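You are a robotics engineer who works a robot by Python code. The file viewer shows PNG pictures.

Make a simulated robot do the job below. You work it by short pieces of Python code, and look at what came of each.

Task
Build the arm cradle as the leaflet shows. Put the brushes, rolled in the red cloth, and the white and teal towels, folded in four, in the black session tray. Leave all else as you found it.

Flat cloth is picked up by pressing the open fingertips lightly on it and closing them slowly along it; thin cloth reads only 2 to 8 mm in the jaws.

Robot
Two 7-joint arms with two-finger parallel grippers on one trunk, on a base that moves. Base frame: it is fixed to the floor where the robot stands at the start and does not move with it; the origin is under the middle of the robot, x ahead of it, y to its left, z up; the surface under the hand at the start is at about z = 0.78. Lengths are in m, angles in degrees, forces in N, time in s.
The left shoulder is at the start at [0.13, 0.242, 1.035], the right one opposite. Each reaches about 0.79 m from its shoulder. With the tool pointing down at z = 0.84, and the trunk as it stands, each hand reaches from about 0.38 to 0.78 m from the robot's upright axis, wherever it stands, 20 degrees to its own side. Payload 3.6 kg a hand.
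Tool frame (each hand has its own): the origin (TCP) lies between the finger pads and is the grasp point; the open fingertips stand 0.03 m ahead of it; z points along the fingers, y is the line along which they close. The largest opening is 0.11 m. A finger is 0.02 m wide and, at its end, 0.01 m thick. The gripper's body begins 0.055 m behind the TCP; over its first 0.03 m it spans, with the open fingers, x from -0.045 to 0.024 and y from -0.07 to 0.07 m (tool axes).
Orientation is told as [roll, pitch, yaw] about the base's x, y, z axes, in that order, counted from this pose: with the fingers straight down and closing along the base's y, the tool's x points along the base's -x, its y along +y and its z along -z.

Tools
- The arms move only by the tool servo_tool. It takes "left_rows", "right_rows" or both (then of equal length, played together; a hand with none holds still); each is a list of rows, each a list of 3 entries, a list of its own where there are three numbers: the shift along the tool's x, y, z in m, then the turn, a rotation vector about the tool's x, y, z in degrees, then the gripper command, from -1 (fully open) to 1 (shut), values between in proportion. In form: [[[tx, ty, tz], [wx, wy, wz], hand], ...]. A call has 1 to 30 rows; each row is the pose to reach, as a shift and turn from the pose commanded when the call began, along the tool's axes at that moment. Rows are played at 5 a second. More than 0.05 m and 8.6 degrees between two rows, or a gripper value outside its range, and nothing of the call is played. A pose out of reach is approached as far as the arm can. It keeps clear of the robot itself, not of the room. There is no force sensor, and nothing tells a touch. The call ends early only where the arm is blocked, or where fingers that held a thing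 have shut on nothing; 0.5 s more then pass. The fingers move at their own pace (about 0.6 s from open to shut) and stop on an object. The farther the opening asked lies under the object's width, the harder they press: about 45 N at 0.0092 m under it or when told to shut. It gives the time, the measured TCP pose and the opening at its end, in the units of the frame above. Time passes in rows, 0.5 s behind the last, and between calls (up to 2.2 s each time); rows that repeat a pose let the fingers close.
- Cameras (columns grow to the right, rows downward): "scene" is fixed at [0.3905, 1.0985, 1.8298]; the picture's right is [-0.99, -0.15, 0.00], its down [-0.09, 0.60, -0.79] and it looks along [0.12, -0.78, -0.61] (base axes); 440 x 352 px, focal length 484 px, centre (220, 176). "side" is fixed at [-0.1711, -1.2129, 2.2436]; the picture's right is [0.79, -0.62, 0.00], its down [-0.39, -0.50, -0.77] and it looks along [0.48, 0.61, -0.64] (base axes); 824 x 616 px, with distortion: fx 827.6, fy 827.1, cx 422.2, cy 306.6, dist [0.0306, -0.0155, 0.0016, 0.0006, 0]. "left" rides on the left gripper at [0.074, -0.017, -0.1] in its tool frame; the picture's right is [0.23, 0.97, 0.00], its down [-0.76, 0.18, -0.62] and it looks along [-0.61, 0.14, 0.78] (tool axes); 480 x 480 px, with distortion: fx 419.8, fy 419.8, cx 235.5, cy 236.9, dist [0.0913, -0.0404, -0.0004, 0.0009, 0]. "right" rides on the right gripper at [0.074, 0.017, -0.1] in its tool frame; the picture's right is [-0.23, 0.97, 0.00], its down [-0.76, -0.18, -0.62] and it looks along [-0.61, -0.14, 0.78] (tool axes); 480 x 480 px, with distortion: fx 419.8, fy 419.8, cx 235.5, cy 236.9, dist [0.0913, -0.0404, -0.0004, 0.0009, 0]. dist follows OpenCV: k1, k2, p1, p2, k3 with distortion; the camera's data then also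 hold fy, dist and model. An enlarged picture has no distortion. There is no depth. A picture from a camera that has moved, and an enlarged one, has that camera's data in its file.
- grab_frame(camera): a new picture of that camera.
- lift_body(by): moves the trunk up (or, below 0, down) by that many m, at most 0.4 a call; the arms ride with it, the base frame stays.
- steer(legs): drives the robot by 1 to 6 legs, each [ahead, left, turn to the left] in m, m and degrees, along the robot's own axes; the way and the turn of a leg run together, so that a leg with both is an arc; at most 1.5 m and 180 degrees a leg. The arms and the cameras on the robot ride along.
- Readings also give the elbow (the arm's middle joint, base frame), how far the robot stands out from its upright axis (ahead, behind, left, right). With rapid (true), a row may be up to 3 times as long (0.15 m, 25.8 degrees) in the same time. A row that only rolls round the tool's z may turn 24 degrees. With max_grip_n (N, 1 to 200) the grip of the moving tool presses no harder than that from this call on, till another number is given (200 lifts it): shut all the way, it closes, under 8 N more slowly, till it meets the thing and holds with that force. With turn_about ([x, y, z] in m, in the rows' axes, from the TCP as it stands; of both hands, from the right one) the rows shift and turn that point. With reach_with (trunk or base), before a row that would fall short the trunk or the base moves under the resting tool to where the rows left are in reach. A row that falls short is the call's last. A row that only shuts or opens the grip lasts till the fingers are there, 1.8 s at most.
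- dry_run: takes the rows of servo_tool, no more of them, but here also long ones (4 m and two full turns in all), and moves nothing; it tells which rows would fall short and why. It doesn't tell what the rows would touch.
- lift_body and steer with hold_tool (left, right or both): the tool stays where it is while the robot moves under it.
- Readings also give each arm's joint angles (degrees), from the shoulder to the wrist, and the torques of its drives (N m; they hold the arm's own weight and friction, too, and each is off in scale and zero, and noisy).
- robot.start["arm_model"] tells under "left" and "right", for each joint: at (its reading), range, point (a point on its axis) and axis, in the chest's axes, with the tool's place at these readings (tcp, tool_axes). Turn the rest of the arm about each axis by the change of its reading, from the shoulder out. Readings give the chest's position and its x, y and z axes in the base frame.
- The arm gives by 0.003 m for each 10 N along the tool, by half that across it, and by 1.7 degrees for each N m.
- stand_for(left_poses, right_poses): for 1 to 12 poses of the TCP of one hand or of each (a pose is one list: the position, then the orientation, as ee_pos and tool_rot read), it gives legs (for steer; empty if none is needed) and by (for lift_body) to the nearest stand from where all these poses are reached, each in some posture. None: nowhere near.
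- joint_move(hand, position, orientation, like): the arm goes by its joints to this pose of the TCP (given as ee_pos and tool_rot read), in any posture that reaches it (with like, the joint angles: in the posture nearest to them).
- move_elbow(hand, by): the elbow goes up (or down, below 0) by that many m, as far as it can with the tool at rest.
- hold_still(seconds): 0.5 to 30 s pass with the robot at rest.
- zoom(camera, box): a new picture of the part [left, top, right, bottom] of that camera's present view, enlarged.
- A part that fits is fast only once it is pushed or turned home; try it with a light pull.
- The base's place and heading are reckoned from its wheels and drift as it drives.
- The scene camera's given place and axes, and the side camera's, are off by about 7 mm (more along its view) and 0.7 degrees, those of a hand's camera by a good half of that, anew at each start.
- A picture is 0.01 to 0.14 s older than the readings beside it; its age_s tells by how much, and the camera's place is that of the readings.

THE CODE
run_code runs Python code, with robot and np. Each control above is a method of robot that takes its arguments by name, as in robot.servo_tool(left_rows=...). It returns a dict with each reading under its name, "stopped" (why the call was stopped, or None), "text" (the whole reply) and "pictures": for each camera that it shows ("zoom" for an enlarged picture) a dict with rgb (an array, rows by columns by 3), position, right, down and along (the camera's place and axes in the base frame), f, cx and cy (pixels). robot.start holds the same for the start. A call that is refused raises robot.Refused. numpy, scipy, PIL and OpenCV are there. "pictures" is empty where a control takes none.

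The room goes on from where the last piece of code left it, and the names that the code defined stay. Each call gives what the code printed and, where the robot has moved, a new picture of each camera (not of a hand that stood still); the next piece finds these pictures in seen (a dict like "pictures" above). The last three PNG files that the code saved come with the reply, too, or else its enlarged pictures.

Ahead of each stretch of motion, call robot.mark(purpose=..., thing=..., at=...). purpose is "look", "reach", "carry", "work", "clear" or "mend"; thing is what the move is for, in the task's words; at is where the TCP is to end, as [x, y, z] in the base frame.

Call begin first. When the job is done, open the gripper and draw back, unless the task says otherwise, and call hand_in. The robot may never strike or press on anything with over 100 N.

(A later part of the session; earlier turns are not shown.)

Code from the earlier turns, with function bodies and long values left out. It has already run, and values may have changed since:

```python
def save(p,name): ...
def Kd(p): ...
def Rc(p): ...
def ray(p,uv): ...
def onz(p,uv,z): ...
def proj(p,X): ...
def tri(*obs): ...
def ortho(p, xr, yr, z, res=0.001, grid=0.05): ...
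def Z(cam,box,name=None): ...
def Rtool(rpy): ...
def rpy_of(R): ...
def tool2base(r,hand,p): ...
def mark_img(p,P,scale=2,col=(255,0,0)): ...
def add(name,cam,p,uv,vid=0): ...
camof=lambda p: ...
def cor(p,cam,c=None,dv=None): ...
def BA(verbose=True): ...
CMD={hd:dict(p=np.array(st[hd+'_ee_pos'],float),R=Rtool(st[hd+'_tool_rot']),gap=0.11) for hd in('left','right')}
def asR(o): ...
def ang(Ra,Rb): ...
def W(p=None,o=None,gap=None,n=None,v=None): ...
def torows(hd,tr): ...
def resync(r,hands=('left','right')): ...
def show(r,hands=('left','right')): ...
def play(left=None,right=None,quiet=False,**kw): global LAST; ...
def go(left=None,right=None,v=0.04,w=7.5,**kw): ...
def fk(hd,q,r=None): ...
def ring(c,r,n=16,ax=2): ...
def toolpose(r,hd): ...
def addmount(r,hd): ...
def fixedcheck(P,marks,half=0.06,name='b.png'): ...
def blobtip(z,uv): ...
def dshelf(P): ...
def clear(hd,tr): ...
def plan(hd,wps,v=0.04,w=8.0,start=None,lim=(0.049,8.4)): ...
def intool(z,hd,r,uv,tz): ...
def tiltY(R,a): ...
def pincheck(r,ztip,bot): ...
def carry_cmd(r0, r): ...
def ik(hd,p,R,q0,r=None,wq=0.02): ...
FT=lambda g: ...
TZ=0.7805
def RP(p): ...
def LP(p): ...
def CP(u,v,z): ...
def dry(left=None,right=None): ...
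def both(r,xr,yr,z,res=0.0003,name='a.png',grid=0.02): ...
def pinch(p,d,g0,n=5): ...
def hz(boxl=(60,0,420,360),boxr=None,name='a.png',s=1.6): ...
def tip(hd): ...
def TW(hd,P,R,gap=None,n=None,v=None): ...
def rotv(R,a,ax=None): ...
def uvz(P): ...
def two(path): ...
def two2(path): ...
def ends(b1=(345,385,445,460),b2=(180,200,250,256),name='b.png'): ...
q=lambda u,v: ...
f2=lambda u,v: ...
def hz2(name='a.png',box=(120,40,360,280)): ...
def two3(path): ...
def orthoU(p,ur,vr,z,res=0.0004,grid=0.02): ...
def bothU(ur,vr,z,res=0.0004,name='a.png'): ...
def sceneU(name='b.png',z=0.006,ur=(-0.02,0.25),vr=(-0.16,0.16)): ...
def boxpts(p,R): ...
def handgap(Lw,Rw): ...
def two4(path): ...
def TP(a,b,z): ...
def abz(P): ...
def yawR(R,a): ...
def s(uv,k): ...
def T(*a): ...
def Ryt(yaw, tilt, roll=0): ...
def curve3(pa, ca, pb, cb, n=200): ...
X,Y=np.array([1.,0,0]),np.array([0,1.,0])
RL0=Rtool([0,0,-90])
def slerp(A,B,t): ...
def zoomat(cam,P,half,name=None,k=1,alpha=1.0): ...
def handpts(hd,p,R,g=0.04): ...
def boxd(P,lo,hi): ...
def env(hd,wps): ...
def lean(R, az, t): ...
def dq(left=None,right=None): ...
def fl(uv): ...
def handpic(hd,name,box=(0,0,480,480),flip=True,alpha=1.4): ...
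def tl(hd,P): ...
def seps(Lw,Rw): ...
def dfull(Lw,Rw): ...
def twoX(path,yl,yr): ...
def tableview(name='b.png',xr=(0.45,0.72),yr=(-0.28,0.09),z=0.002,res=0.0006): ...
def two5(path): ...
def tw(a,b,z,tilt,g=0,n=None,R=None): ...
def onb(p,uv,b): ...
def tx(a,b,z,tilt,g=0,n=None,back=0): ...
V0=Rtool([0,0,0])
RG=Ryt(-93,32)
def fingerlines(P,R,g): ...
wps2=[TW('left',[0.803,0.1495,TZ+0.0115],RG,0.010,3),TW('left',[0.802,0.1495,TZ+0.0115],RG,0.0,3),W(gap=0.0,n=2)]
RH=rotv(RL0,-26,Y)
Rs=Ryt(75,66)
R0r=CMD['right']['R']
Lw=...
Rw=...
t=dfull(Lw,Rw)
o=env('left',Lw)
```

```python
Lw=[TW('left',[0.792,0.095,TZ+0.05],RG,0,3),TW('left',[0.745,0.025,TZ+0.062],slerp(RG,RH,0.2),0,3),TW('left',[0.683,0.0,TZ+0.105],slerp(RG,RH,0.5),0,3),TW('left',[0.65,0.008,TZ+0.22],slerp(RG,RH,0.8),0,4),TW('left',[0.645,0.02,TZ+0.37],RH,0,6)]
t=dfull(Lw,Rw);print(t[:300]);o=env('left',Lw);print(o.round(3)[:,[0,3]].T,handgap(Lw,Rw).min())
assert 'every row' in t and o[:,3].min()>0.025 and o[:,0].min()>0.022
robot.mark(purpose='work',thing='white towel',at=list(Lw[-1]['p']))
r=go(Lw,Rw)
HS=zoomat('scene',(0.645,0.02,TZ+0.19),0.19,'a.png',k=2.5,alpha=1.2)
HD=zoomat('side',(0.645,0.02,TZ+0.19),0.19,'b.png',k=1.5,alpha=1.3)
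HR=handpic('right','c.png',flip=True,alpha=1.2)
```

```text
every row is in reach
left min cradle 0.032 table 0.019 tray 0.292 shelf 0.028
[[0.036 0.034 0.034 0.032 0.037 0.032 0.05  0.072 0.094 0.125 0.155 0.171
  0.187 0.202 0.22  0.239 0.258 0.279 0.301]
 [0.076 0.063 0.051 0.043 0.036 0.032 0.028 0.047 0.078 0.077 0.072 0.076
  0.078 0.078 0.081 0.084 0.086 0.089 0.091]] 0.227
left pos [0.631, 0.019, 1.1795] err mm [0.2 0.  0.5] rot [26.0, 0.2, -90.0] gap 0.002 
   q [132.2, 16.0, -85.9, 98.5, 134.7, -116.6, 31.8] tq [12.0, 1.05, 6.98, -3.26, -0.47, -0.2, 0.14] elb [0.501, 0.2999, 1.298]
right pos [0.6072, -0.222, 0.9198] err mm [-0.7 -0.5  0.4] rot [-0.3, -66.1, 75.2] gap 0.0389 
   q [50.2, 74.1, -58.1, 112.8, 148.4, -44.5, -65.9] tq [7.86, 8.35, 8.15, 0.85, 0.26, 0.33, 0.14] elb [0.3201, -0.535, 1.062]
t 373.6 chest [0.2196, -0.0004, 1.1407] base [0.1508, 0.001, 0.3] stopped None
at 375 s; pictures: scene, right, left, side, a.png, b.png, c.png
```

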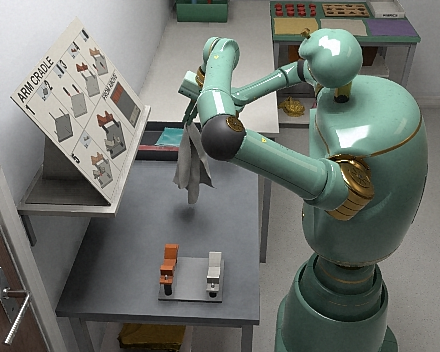

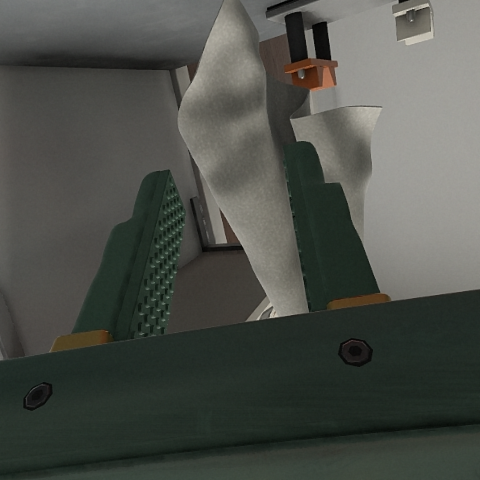

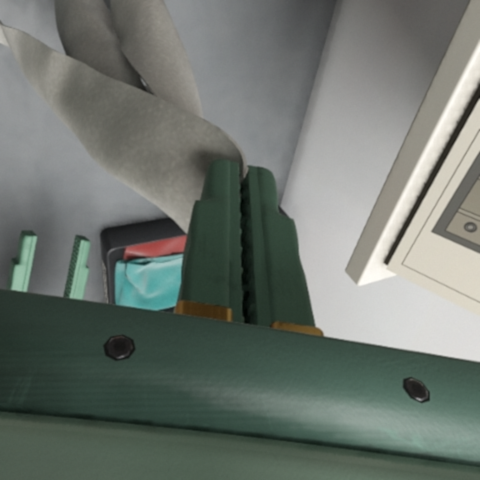

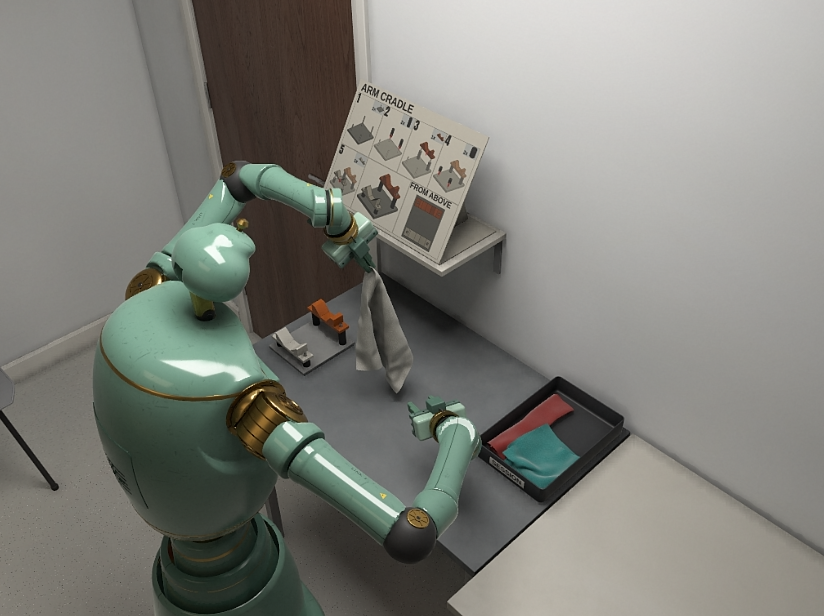

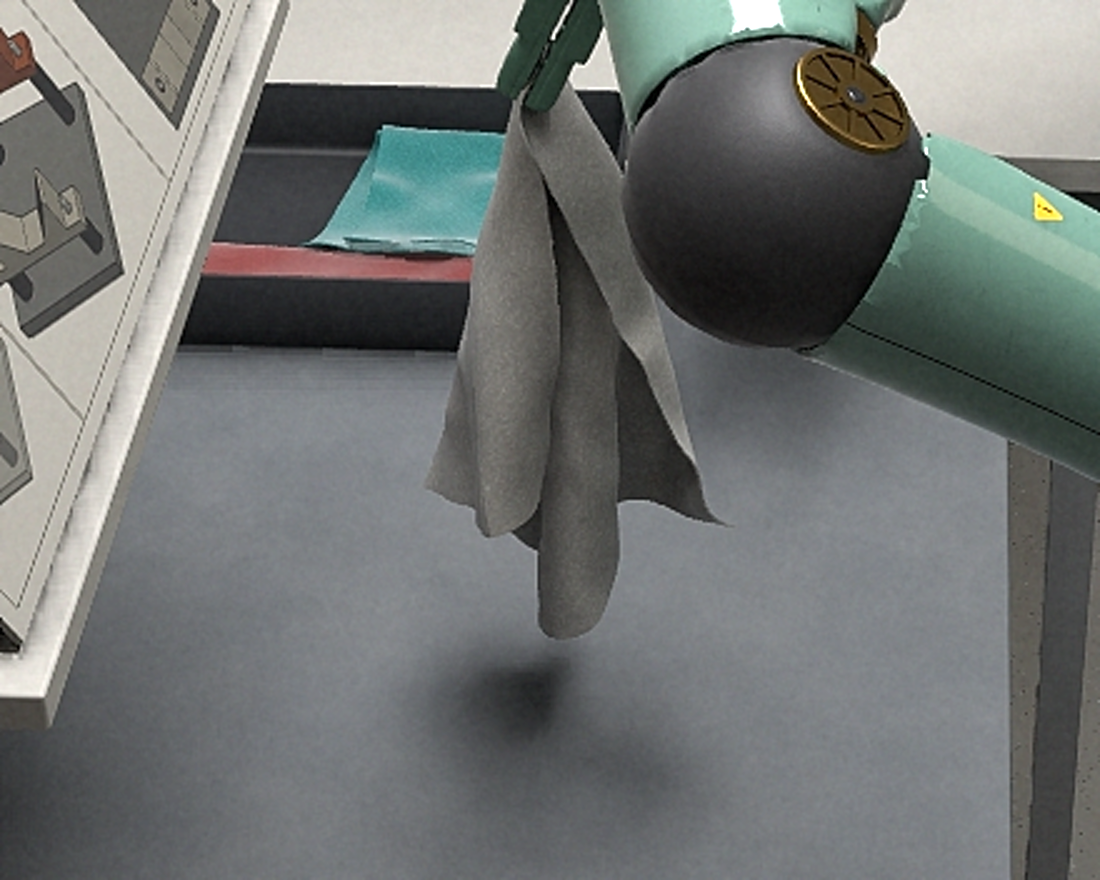

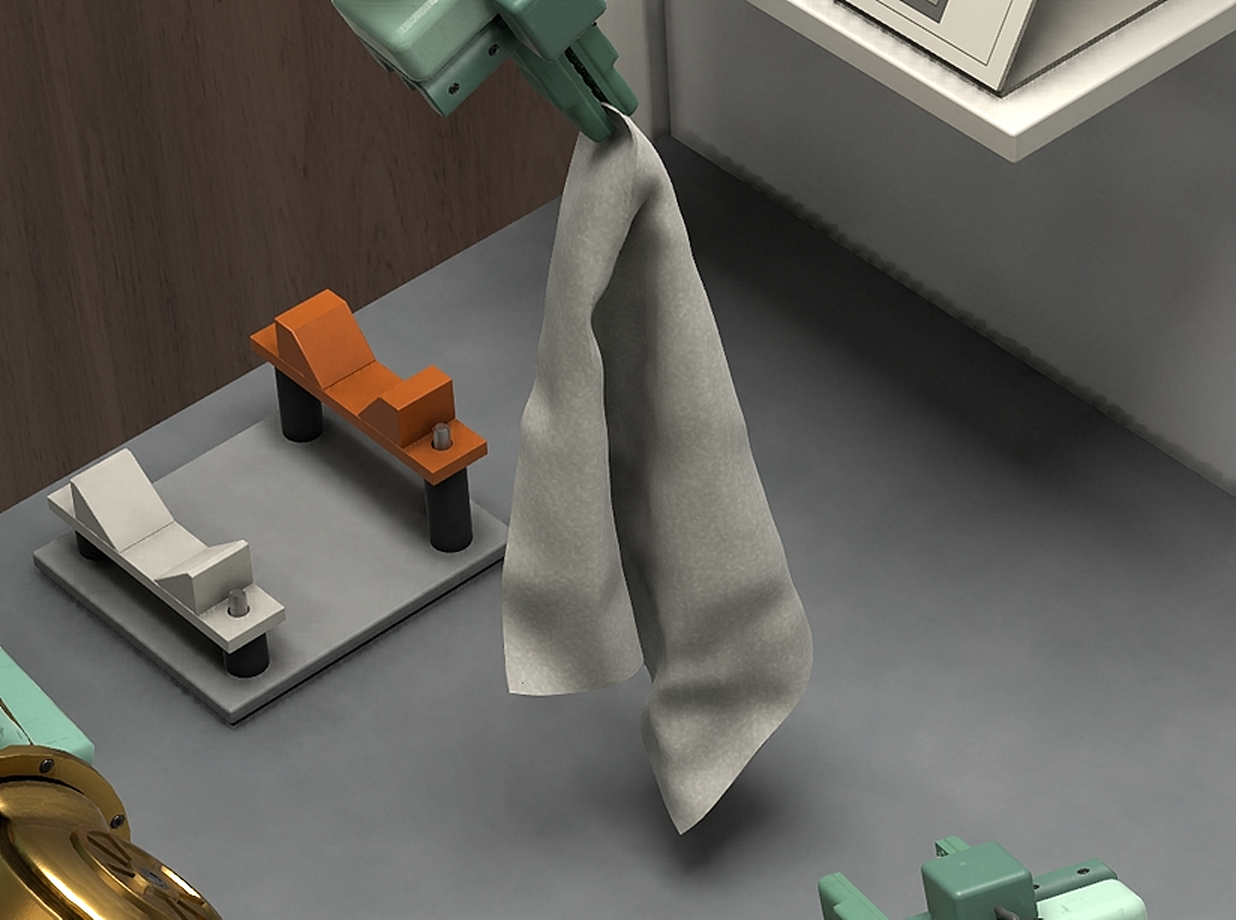

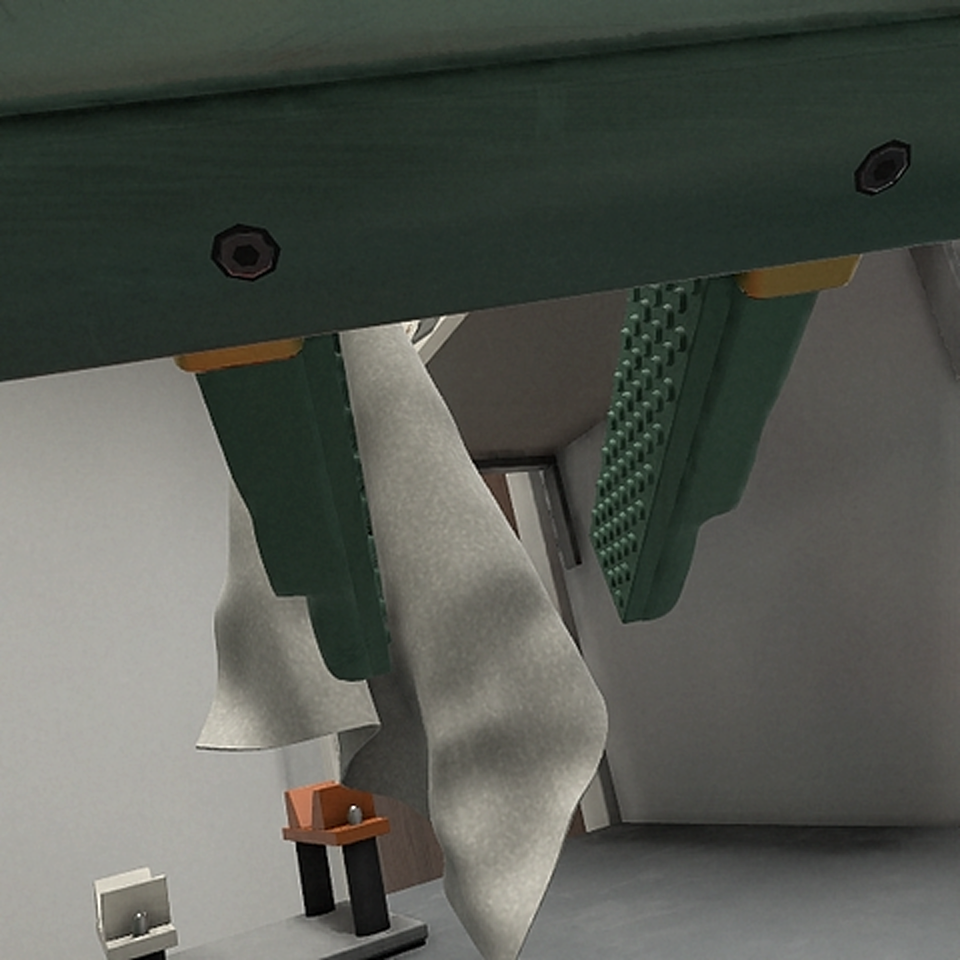

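```python
HS=zoomat('scene',(0.645,0.02,TZ+0.19),0.19,'a.png',k=2.5,alpha=1.5)
HD=zoomat('side',(0.645,0.02,TZ+0.19),0.19,'b.png',k=1.5,alpha=1.3)
HR=handpic('right','d.png',flip=True,alpha=1.2)
HL=handpic('left','c.png',box=(0,0,300,300),flip=False,alpha=1.5)
print(tip('left'))
P,e=tri((HD,s((510,692),1.5)),(HR,fl((197,746))),(HS,s((727,524),2.5)));print('near corner',P-[0,0,TZ],e)
P,e=tri((HD,s((682,833),1.5)),(HR,fl((500,985))));print('bottom',P-[0,0,TZ],e)
P,e=tri((HD,s((812,650),1.5)),(HR,fl((607,720))));print('right bulge',P-[0,0,TZ],e)
for nm,uv in [('a',(425,487)),('b',(490,535)),('c',(565,638)),('d',(538,550))]:
    print(nm,[ (onz(HS,s(uv,2.5),TZ+z)-[0,0,TZ]).round(3) for z in (0.0,0.05,0.1,0.125)])
```

```text
[0.645  0.02   1.1505]
near corner [ 0.57100826 -0.00706465  0.12374622] [0.0055, 0.0052, 0.0072]
bottom [ 0.64394006 -0.02705426  0.01938352] [0.0112, 0.0112]
right bulge [ 0.70213084 -0.04076212  0.09655966] [0.0063, 0.0063]
a [array([ 0.761, -0.173,  0.   ]), array([ 0.744, -0.112,  0.05 ]), array([ 0.726, -0.051,  0.1  ]), array([ 0.717, -0.021,  0.125])]
b [array([ 0.72 , -0.139,  0.   ]), array([ 0.704, -0.08 ,  0.05 ]), array([ 0.688, -0.021,  0.1  ]), array([0.68 , 0.009, 0.125])]
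c [array([ 0.666, -0.067,  0.   ]), array([ 0.653, -0.011,  0.05 ]), array([0.64 , 0.045, 0.1  ]), array([0.633, 0.073, 0.125])]
d [array([ 0.693, -0.131,  0.   ]), array([ 0.678, -0.072,  0.05 ]), array([ 0.664, -0.013,  0.1  ]), array([0.657, 0.016, 0.125])]
at 378 s; pictures: b.png, d.png, c.png
```

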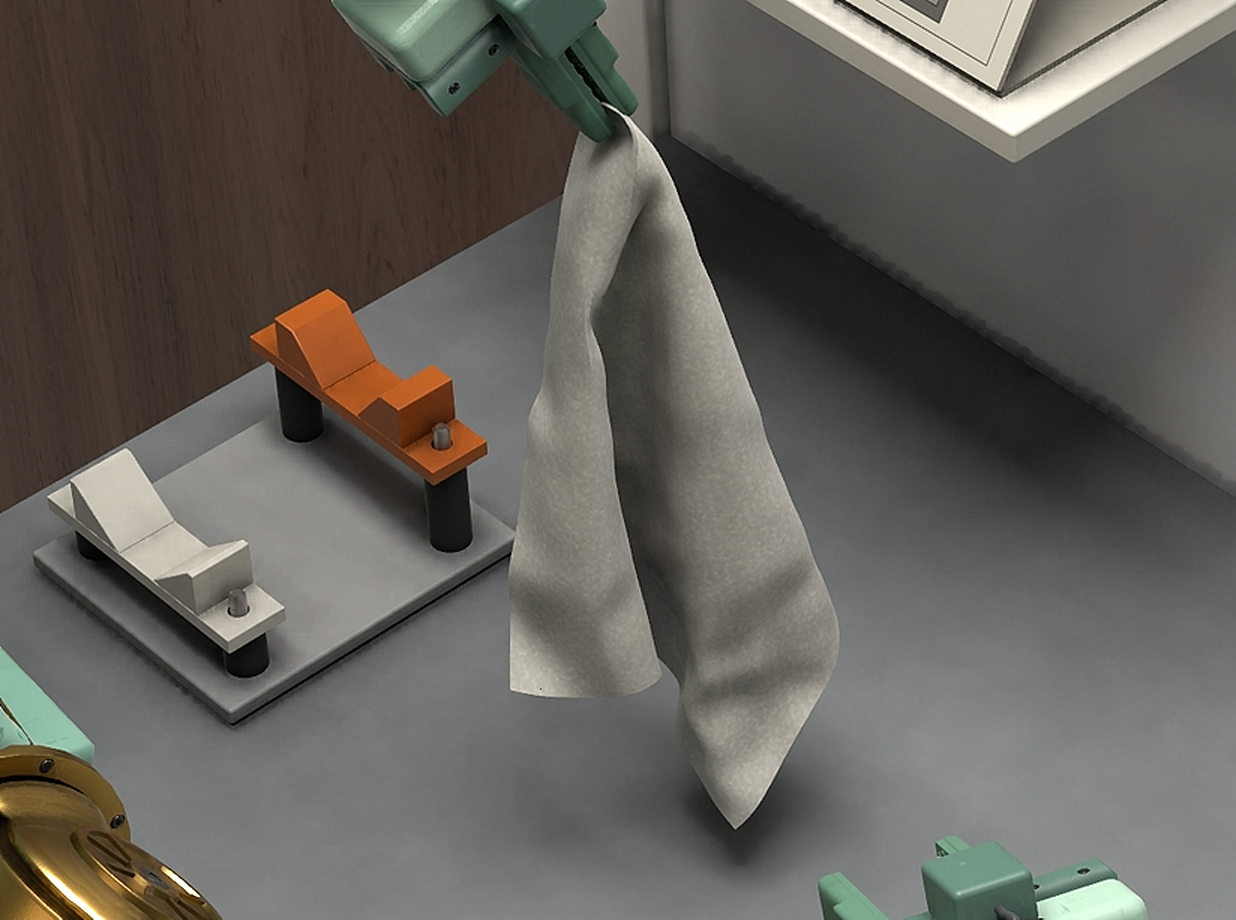

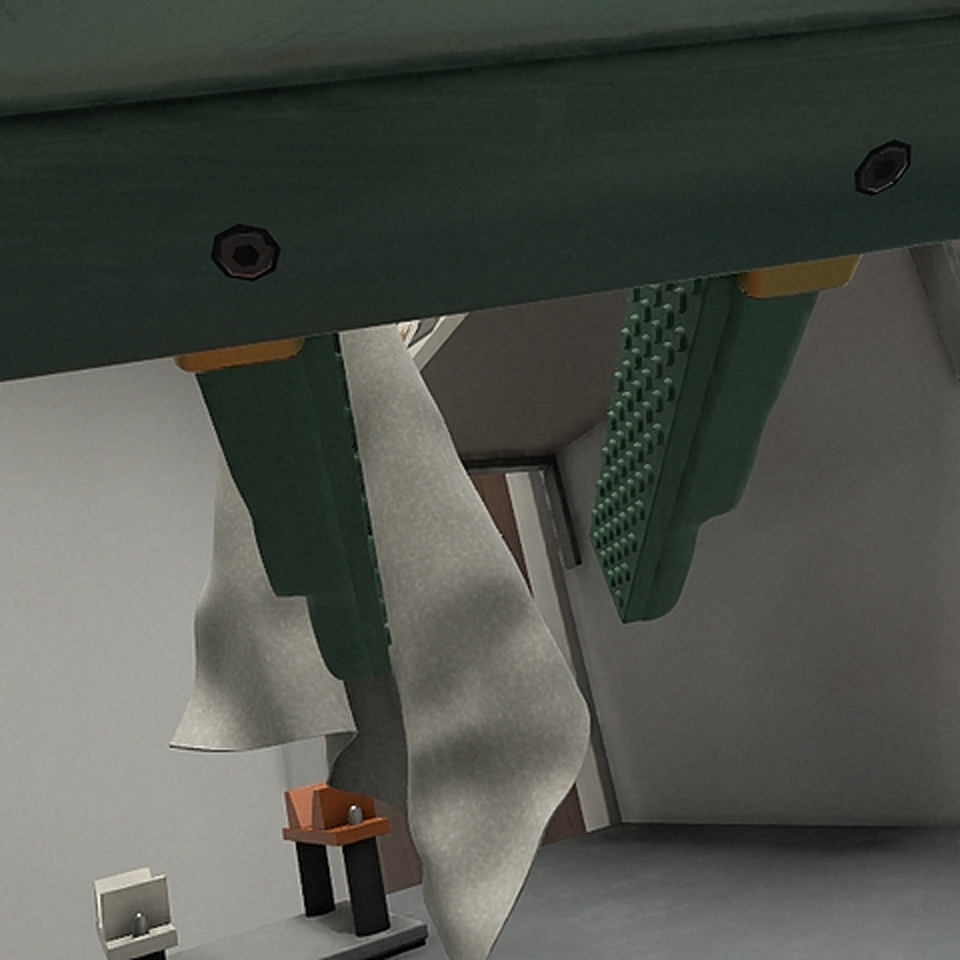

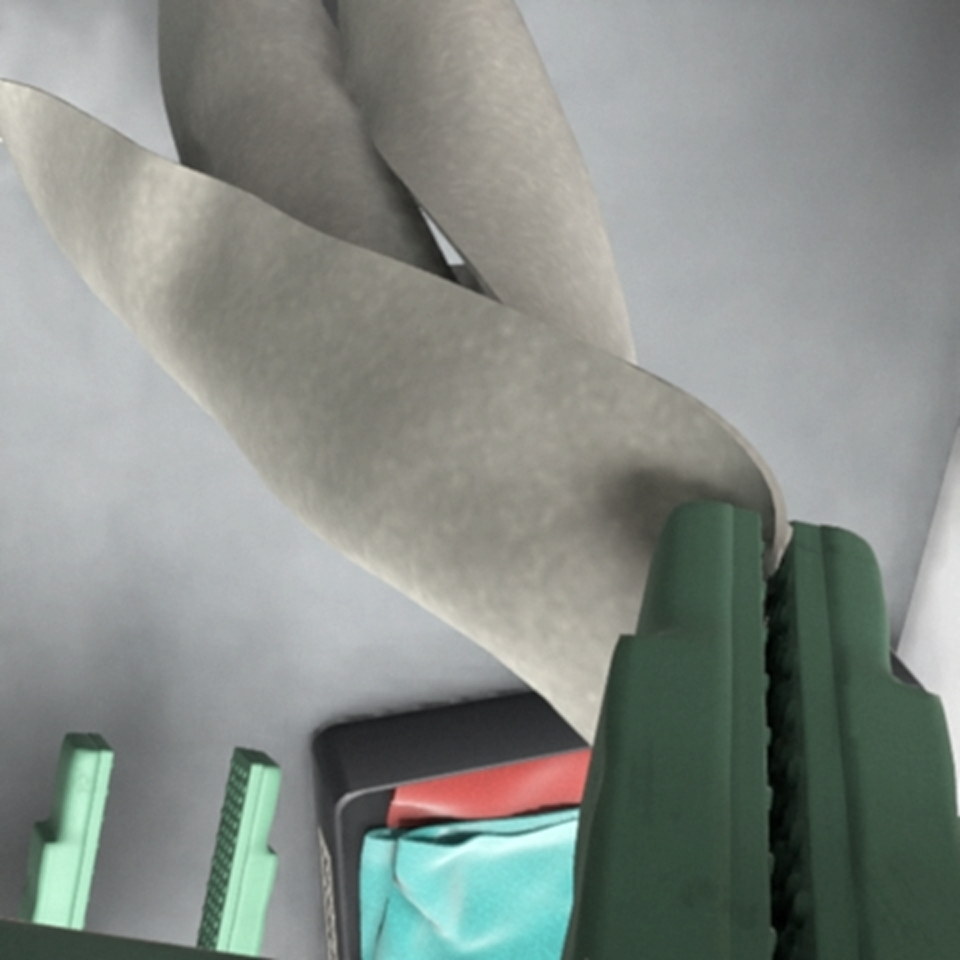

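```python
r=robot.hold_still(seconds=2)
HS=zoomat('scene',(0.665,0.0,TZ+0.13),0.12,'a.png',k=2.5,alpha=1.7)
HD=zoomat('side',(0.665,0.0,TZ+0.13),0.12,'b.png',k=1.5,alpha=1.5)
HR=handpic('right','c.png',box=(130,0,410,280),flip=True,alpha=1.5)
print(r['time'])
```

```text
380.0
at 380 s; pictures: scene, side, a.png, b.png, c.png
```

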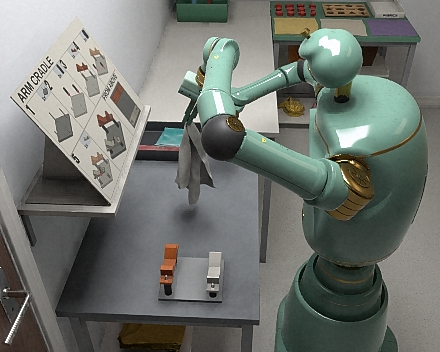

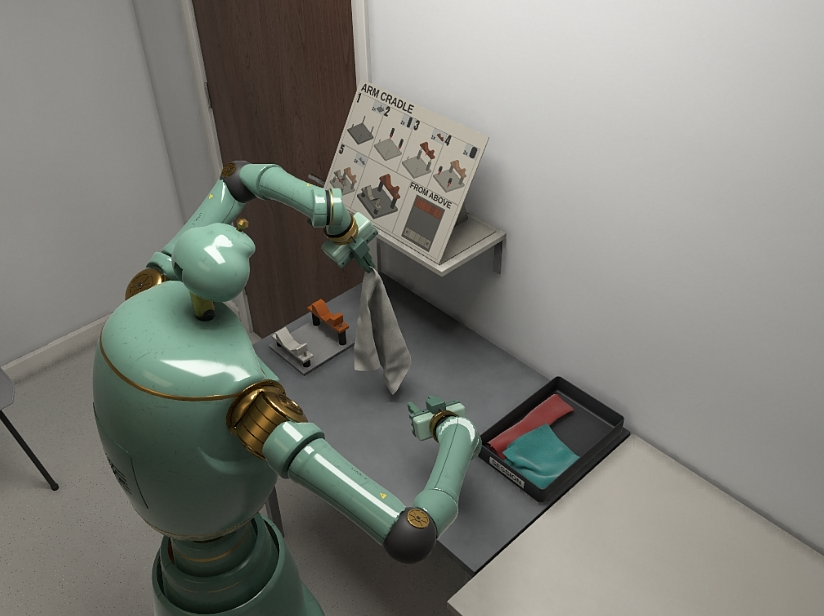

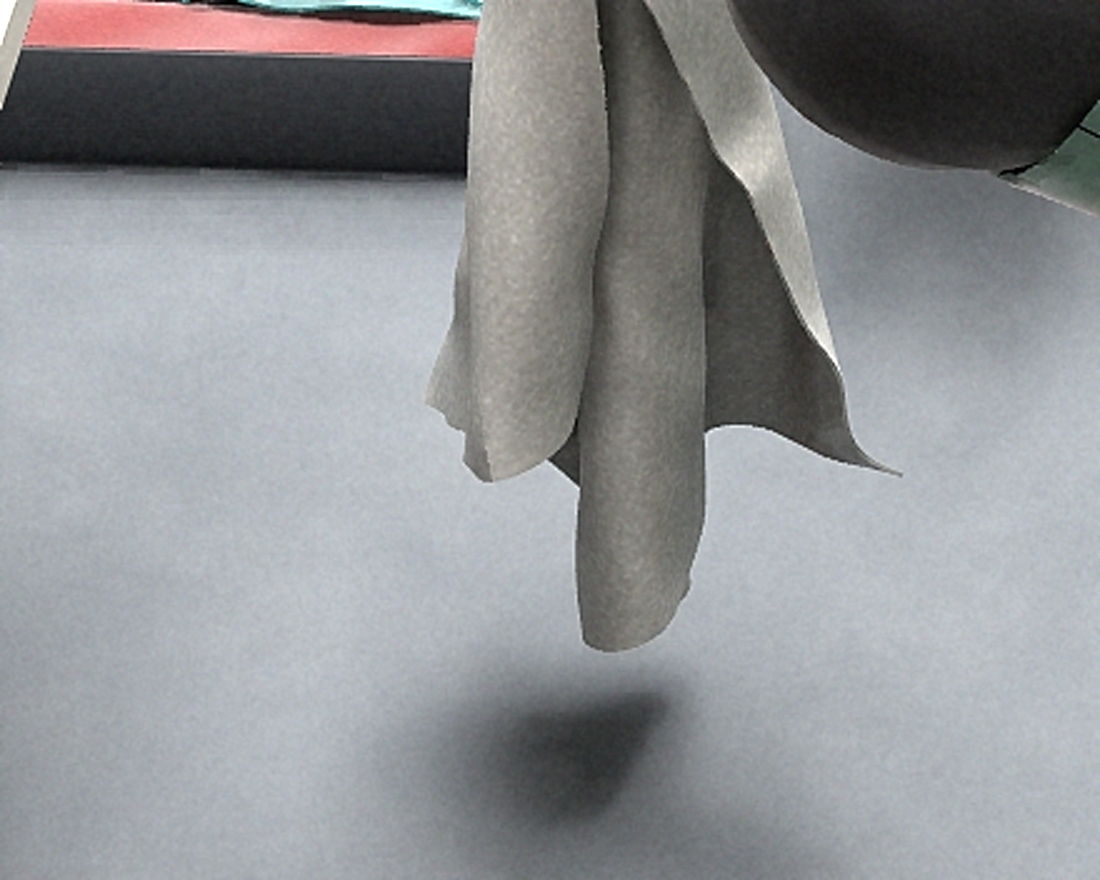

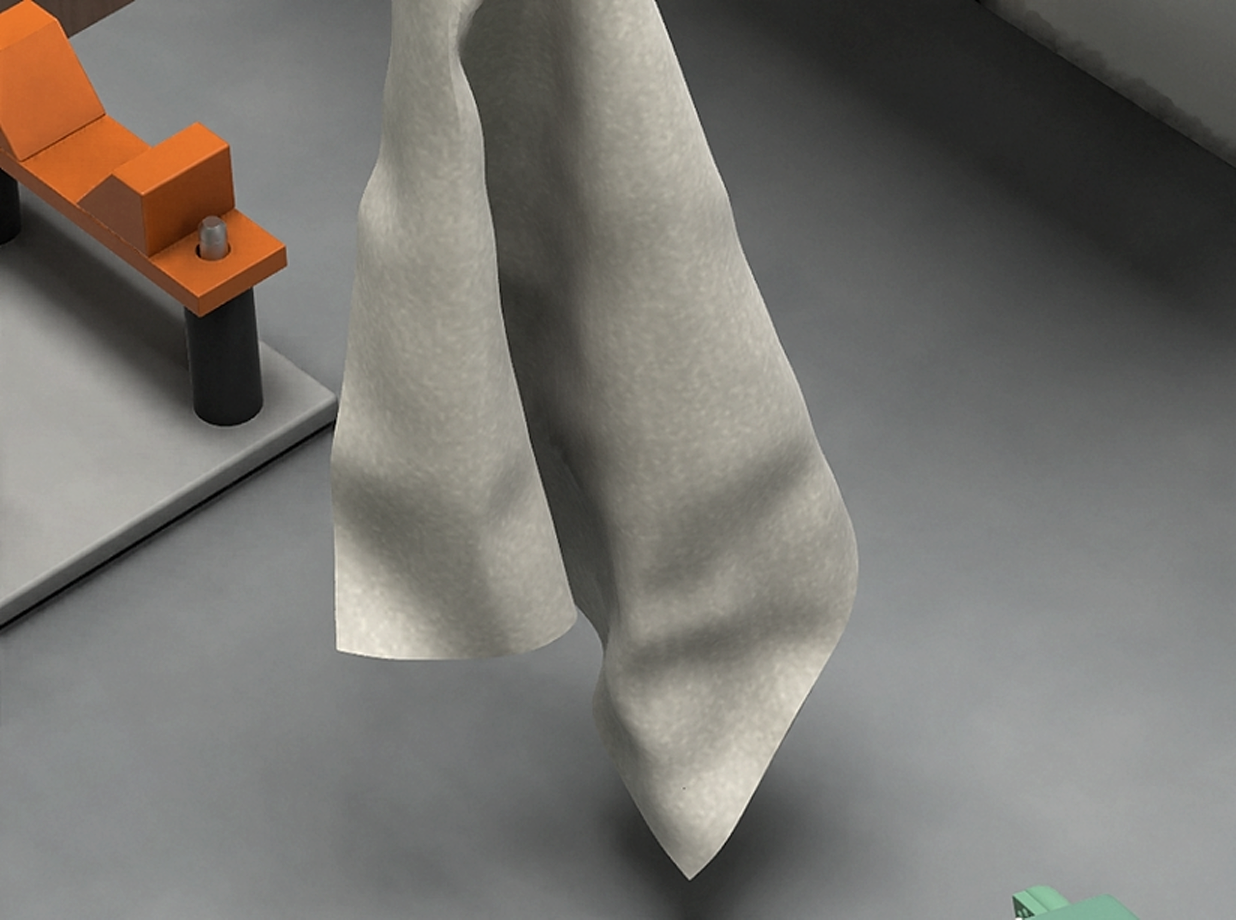

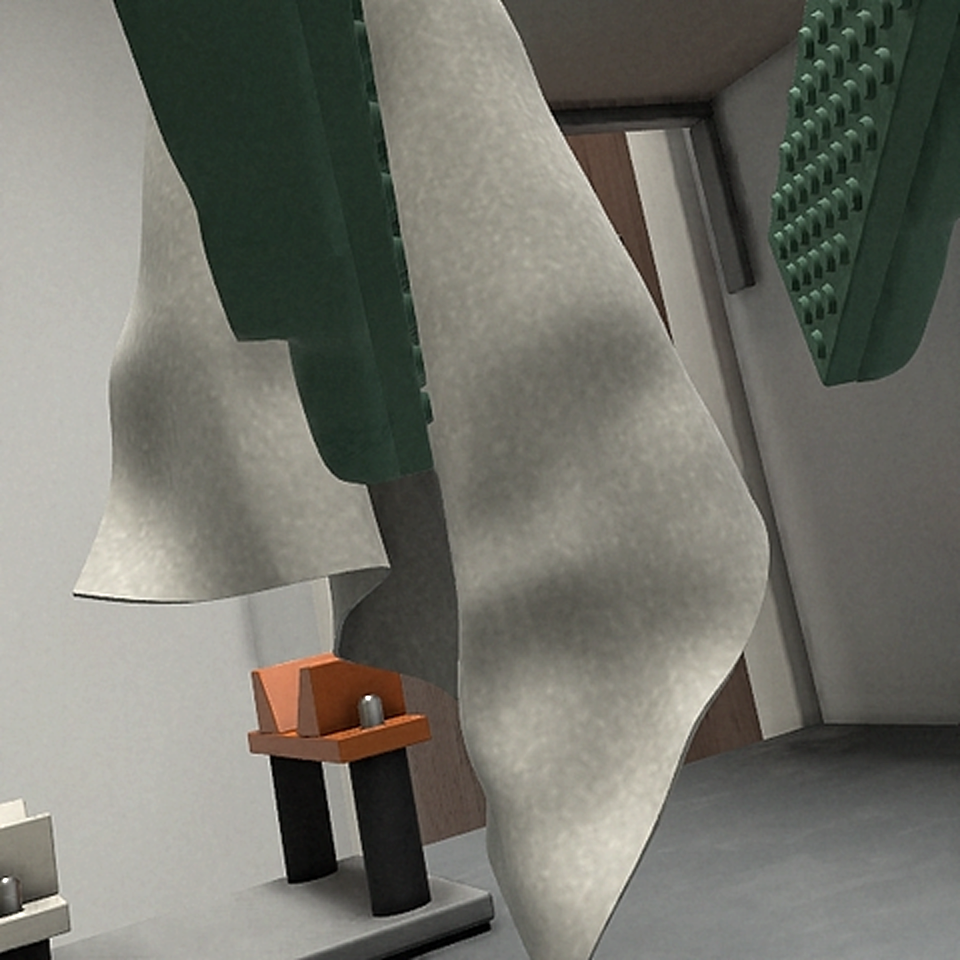

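```python
R1=lean(yawR(V0,-38),195,26)
Lw=[TW('left',[0.65,0.015,TZ+0.368],slerp(RH,R1,0.15),0,2),TW('left',[0.66,0.0,TZ+0.362],slerp(RH,R1,0.85),0,6),TW('left',[0.662,-0.002,TZ+0.35],R1,0,3)]
print(dq(Lw)[:300]);env('left',Lw)
def RLa(roll,tl_,back=0):  # left hand: yaw=roll, then wrist leaned to the left, then back
    return rotv(lean(yawR(V0,roll),90,tl_),-back,Y)
def e12(R): return (R@np.array([-.96,0,-.29])).round(2),(R@np.array([-.29,0,.96])).round(2)
for roll,t_,b_ in [(75,65,0),(75,65,10),(50,60,10),(30,50,0),(-17,30,0)]:
    R=RLa(roll,t_,b_);print(roll,t_,b_,e12(R))
seqL=Lw+[TW('left',[0.60,0.0,TZ+0.30],RLa(70,62,10),0),TW('left',[0.57,0.0,TZ+0.28],RLa(70,62,10),0),TW('left',[0.66,0.0,TZ+0.19],RLa(70,62,10),0),TW('left',[0.75,0.0,TZ+0.11],RLa(50,55,10),0),TW('left',[0.68,0.0,TZ+0.11],RLa(15,40,5),0),TW('left',[0.585,0.0,TZ+0.014],RLa(-17,28,0),0)]
print(dfull(seqL,None)[:600]);print(env('left',seqL).round(3)[:,[0,3]].T)
```

```text
every row is in reach
left min cradle 0.296 table 0.344 tray 0.411 shelf 0.069
75 65 0 (array([ 0.25,  0.65, -0.72]), array([ 0.08, -0.75, -0.66]))
75 65 10 (array([ 0.37,  0.65, -0.66]), array([ 0.19, -0.75, -0.64]))
50 60 10 (array([ 0.69,  0.62, -0.38]), array([ 0.3 , -0.72, -0.63]))
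30 50 0 (array([ 0.83,  0.53, -0.18]), array([ 0.25, -0.64, -0.73]))
-17 30 0 (array([ 0.92, -0.1 ,  0.39]), array([ 0.28, -0.55, -0.79]))
every row is in reach
left min cradle 0.030 table 0.008 tray 0.288 shelf 0.038
[[0.301 0.301 0.302 0.303 0.303 0.304 0.305 0.306 0.303 0.299 0.296 0.291
  0.286 0.282 0.279 0.276 0.273 0.271 0.267 0.264 0.256 0.243 0.231 0.219
  0.209 0.2   0.193 0.186 0.167 0.146 0.126 0.106 0.087 0.063 0.041 0.038
  0.038 0.04  0.045 0.051 0.056 0.05  0.043 0.036 0.03 ]
 [0.091 0.088 0.083 0.079 0.075 0.073 0.071 0.069 0.069 0.069 0.069 0.067
  0.067 0.068 0.071 0.075 0.08  0.086 0.081 0.077 0.074 0.07  0.067 0.066
  0.067 0.07  0.075 0.082 0.112 0.091 0.078 0.073 0.061 0.043 0.04  0.049
  0.043 0.038 0.038 0.042 0.048 0.074 0.1   0.127 0.157]]
at 380 s; pictures: scene, side
```

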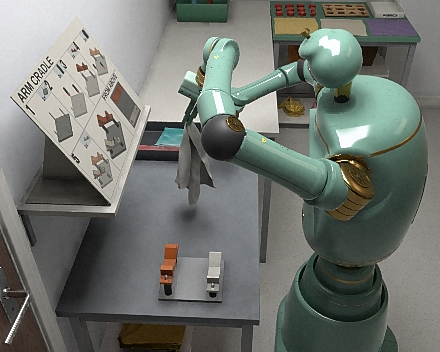

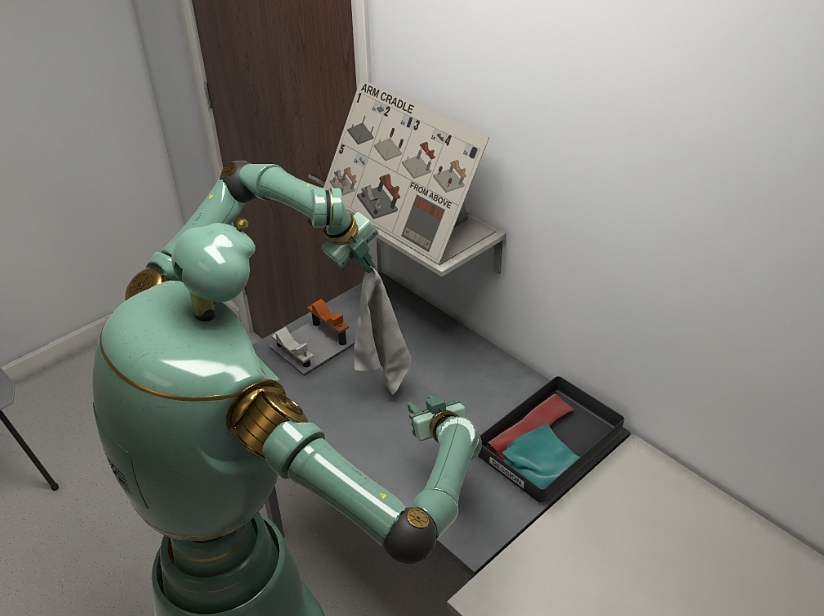

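```python
R1=lean(yawR(V0,-30),198,26)
Lw=[TW('left',[0.648,0.018,TZ+0.37],slerp(RH,R1,0.1),0,2),TW('left',[0.669,0.001,TZ+0.366],slerp(RH,R1,0.88),0,7),TW('left',[0.673,-0.002,TZ+0.348],R1,0,3)]
Rw=[TW('right',[0.608,-0.14,TZ+0.122],Ryt(52,68),0.04,12)]
t=dfull(Lw,Rw);print(t[:300]);env('left',Lw);env('right',Rw)
assert 'every row' in t
robot.mark(purpose='work',thing='white towel',at=list(Lw[-1]['p']))
r=go(Lw,Rw)
HS=zoomat('scene',(0.665,-0.03,TZ+0.13),0.13,'a.png',k=2.5,alpha=1.7)
HD=zoomat('side',(0.665,-0.03,TZ+0.13),0.13,'b.png',k=1.5,alpha=1.5)
HR=handpic('right','c.png',box=(80,0,400,320),flip=True,alpha=1.5)
```

```text
every row is in reach
left min cradle 0.294 table 0.342 tray 0.409 shelf 0.061
right min cradle 0.281 table 0.076 tray 0.098 shelf 0.254
left pos [0.6597, -0.0074, 1.1571] err mm [ 0.2 -0.3  0.1] rot [20.0, -17.0, -33.2] gap 0.0017 
   q [140.1, 5.1, -102.2, 86.3, 137.2, -106.6, 80.6] tq [12.26, 3.76, 6.34, -4.22, -0.43, -0.12, 0.17] elb [0.4859, 0.2411, 1.3301]
right pos [0.5893, -0.1668, 0.9108] err mm [-1.6  0.1  0.4] rot [-0.2, -68.2, 52.3] gap 0.0389 
   q [40.0, 72.3, -58.4, 132.8, 40.1, -16.2, 28.7] tq [6.34, 7.27, 7.12, 2.03, -0.35, 0.73, 0.07] elb [0.309, -0.5321, 1.0412]
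t 382.8 chest [0.2195, -0.0003, 1.1409] base [0.1508, 0.001, 0.3] stopped None
at 384 s; pictures: scene, right, left, side, a.png, b.png, c.png
```

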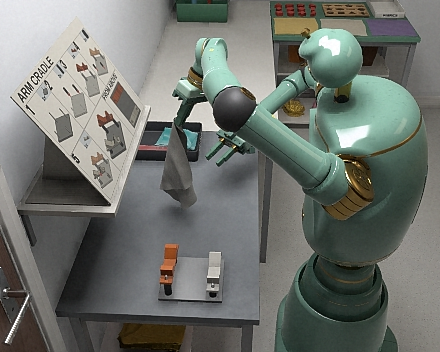

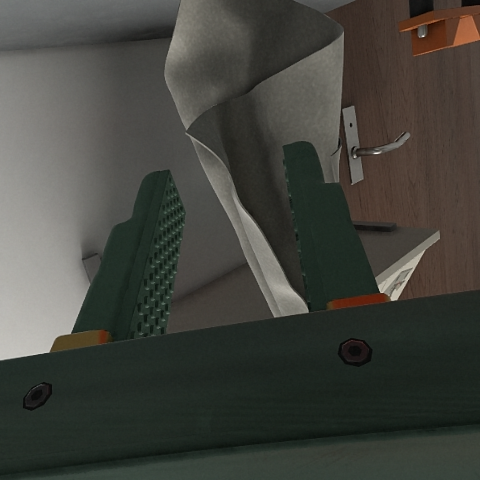

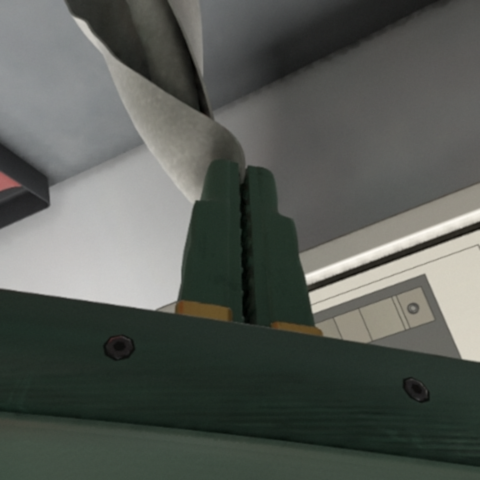

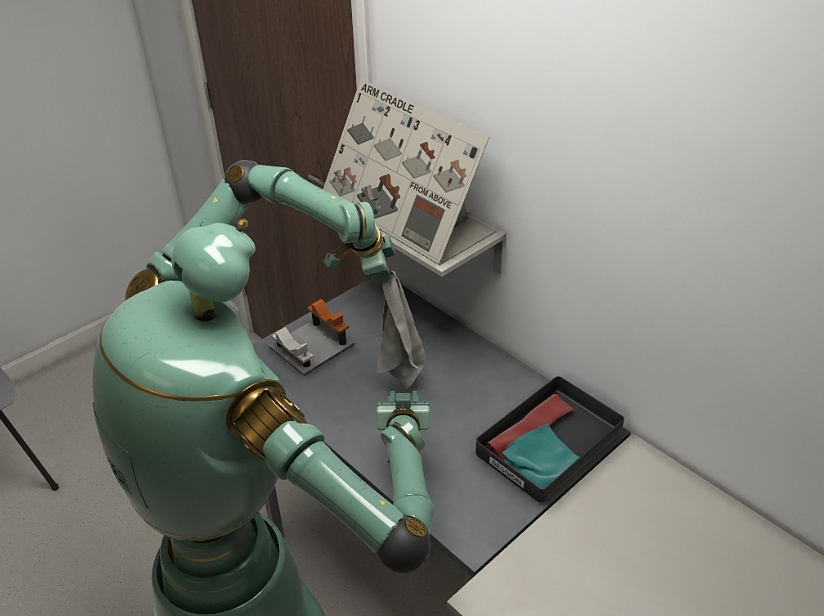

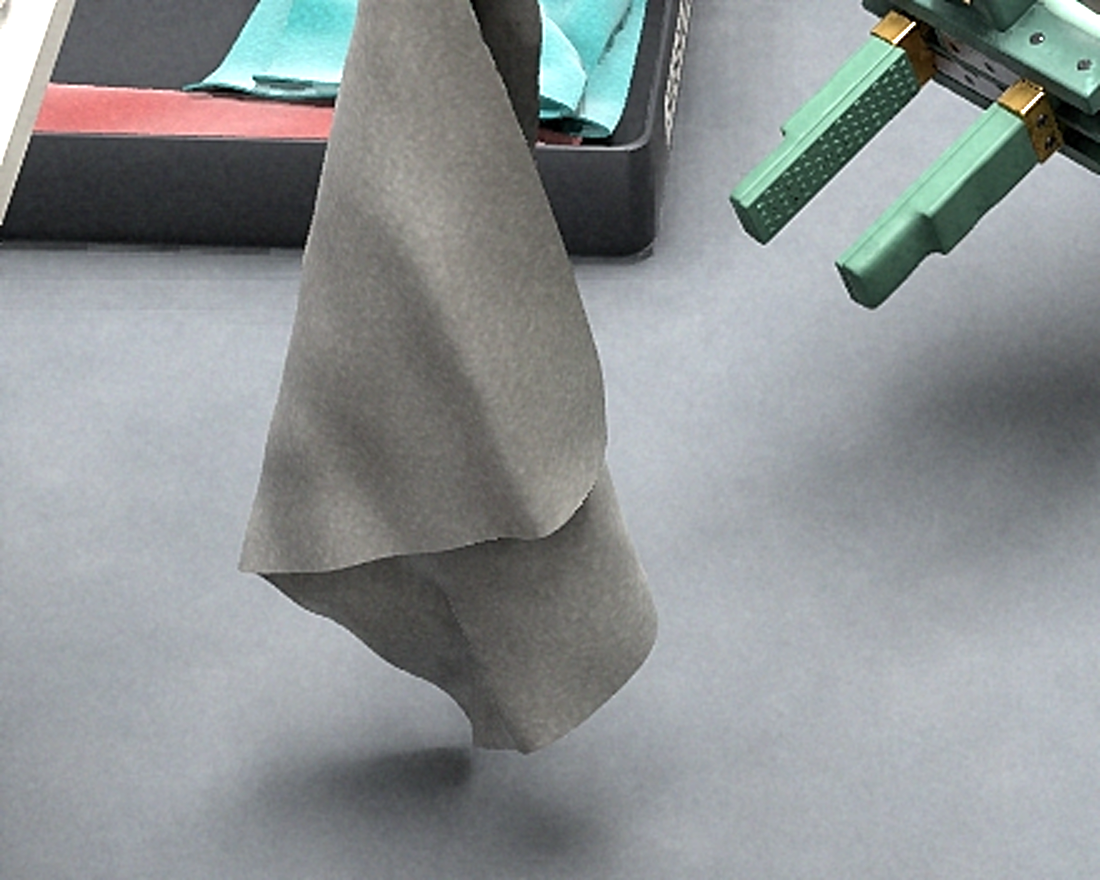

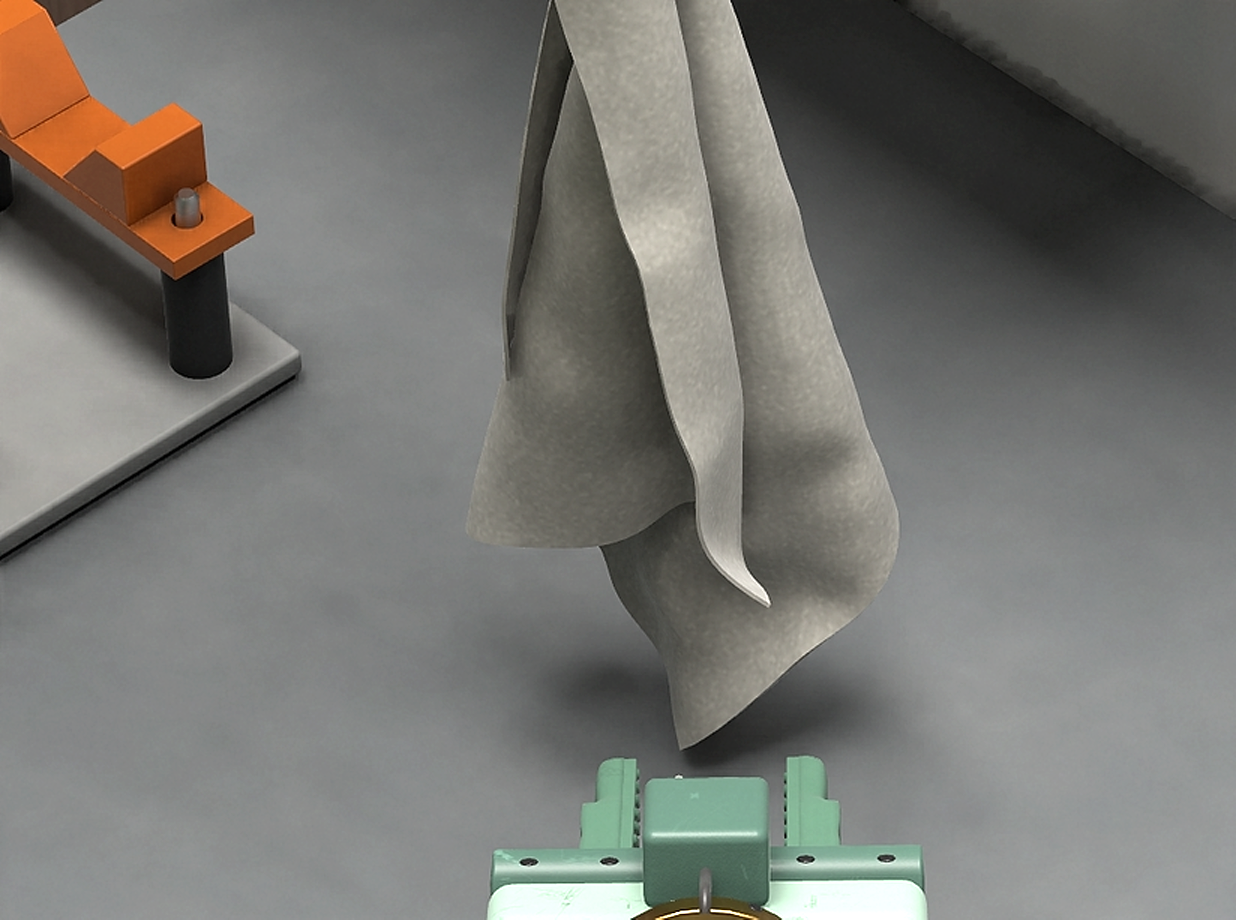

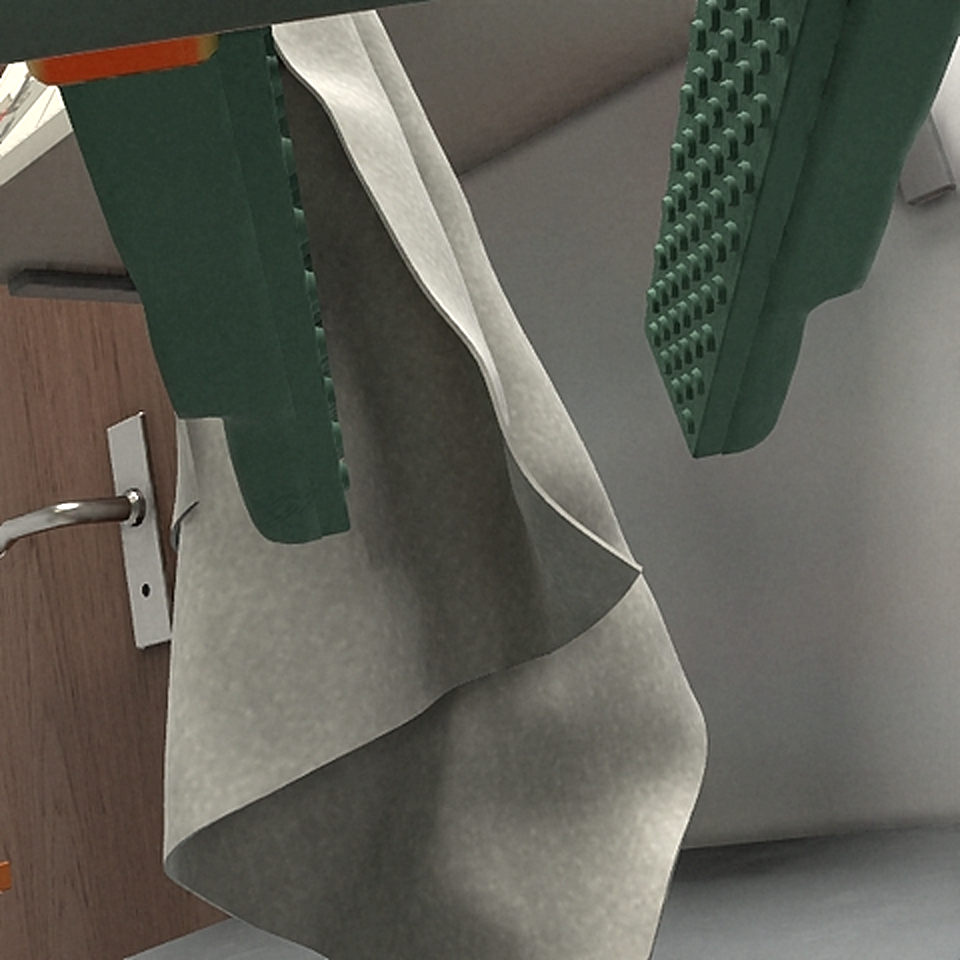

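```python
HD=zoomat('side',(0.665,-0.03,TZ+0.13),0.13,'b.png',k=1.5,alpha=1.5)
HR=handpic('right','c.png',box=(80,0,400,320),flip=True,alpha=1.5)
N,e=tri((HD,s((770,605),1.5)),(HR,fl((641,571))));print('N',N-[0,0,TZ],e,tl('right',N))
cv=curve3(HR,[fl(u) for u in [(600,540),(560,512),(520,470),(500,415),(470,345),(400,250),(325,105)]],HD,[s(u,1.5) for u in [(770,605),(735,583),(705,550),(695,515),(695,470),(670,410),(650,335),(637,265),(615,205)]])
for P,e in cv: print('top edge',(P-[0,0,TZ]).round(4),round(e,4),tl('right',P))
cv=curve3(HR,[fl(u) for u in [(610,612),(550,652),(460,686)]],HD,[s(u,1.5) for u in [(770,603),(760,582),(745,562),(740,520),(720,505),(690,502),(640,530)]])
for P,e in cv: print('bottom edge',(P-[0,0,TZ]).round(4),round(e,4),tl('right',P))
print(np.linalg.norm(N-tip('left')))
```

```text
N [ 0.68115235 -0.08483793  0.1046537 ] [0.0059, 0.0059] [-0.0171 -0.0237  0.0886]
top edge [ 0.6758 -0.0863  0.1105] 0.0023 [-0.0208 -0.0204  0.0822]
top edge [ 0.6706 -0.0863  0.1162] 0.0001 [-0.0249 -0.0162  0.0772]
top edge [ 0.664  -0.0852  0.1245] 0.0001 [-0.0314 -0.0104  0.071 ]
top edge [ 0.658  -0.0892  0.1338] 0.0001 [-0.0374 -0.0081  0.0613]
top edge [ 0.6514 -0.0922  0.1456] 0.0 [-0.046  -0.0048  0.0509]
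top edge [ 0.6561 -0.0741  0.1697] 0.0 [-0.0748  0.0026  0.0577]
top edge [ 0.6518 -0.0658  0.2031] 0.0001 [-0.1072  0.0111  0.0488]
bottom edge [ 0.6844 -0.076   0.0981] 0.003 [-0.0143 -0.0208  0.0994]
bottom edge [ 0.69   -0.0568  0.0923] 0.0 [-0.016  -0.0135  0.1187]
bottom edge [ 0.6981 -0.0189  0.0885] 0.0 [-0.0255  0.0036  0.1524]
0.25718866060228246
at 387 s; pictures: b.png, c.png
```

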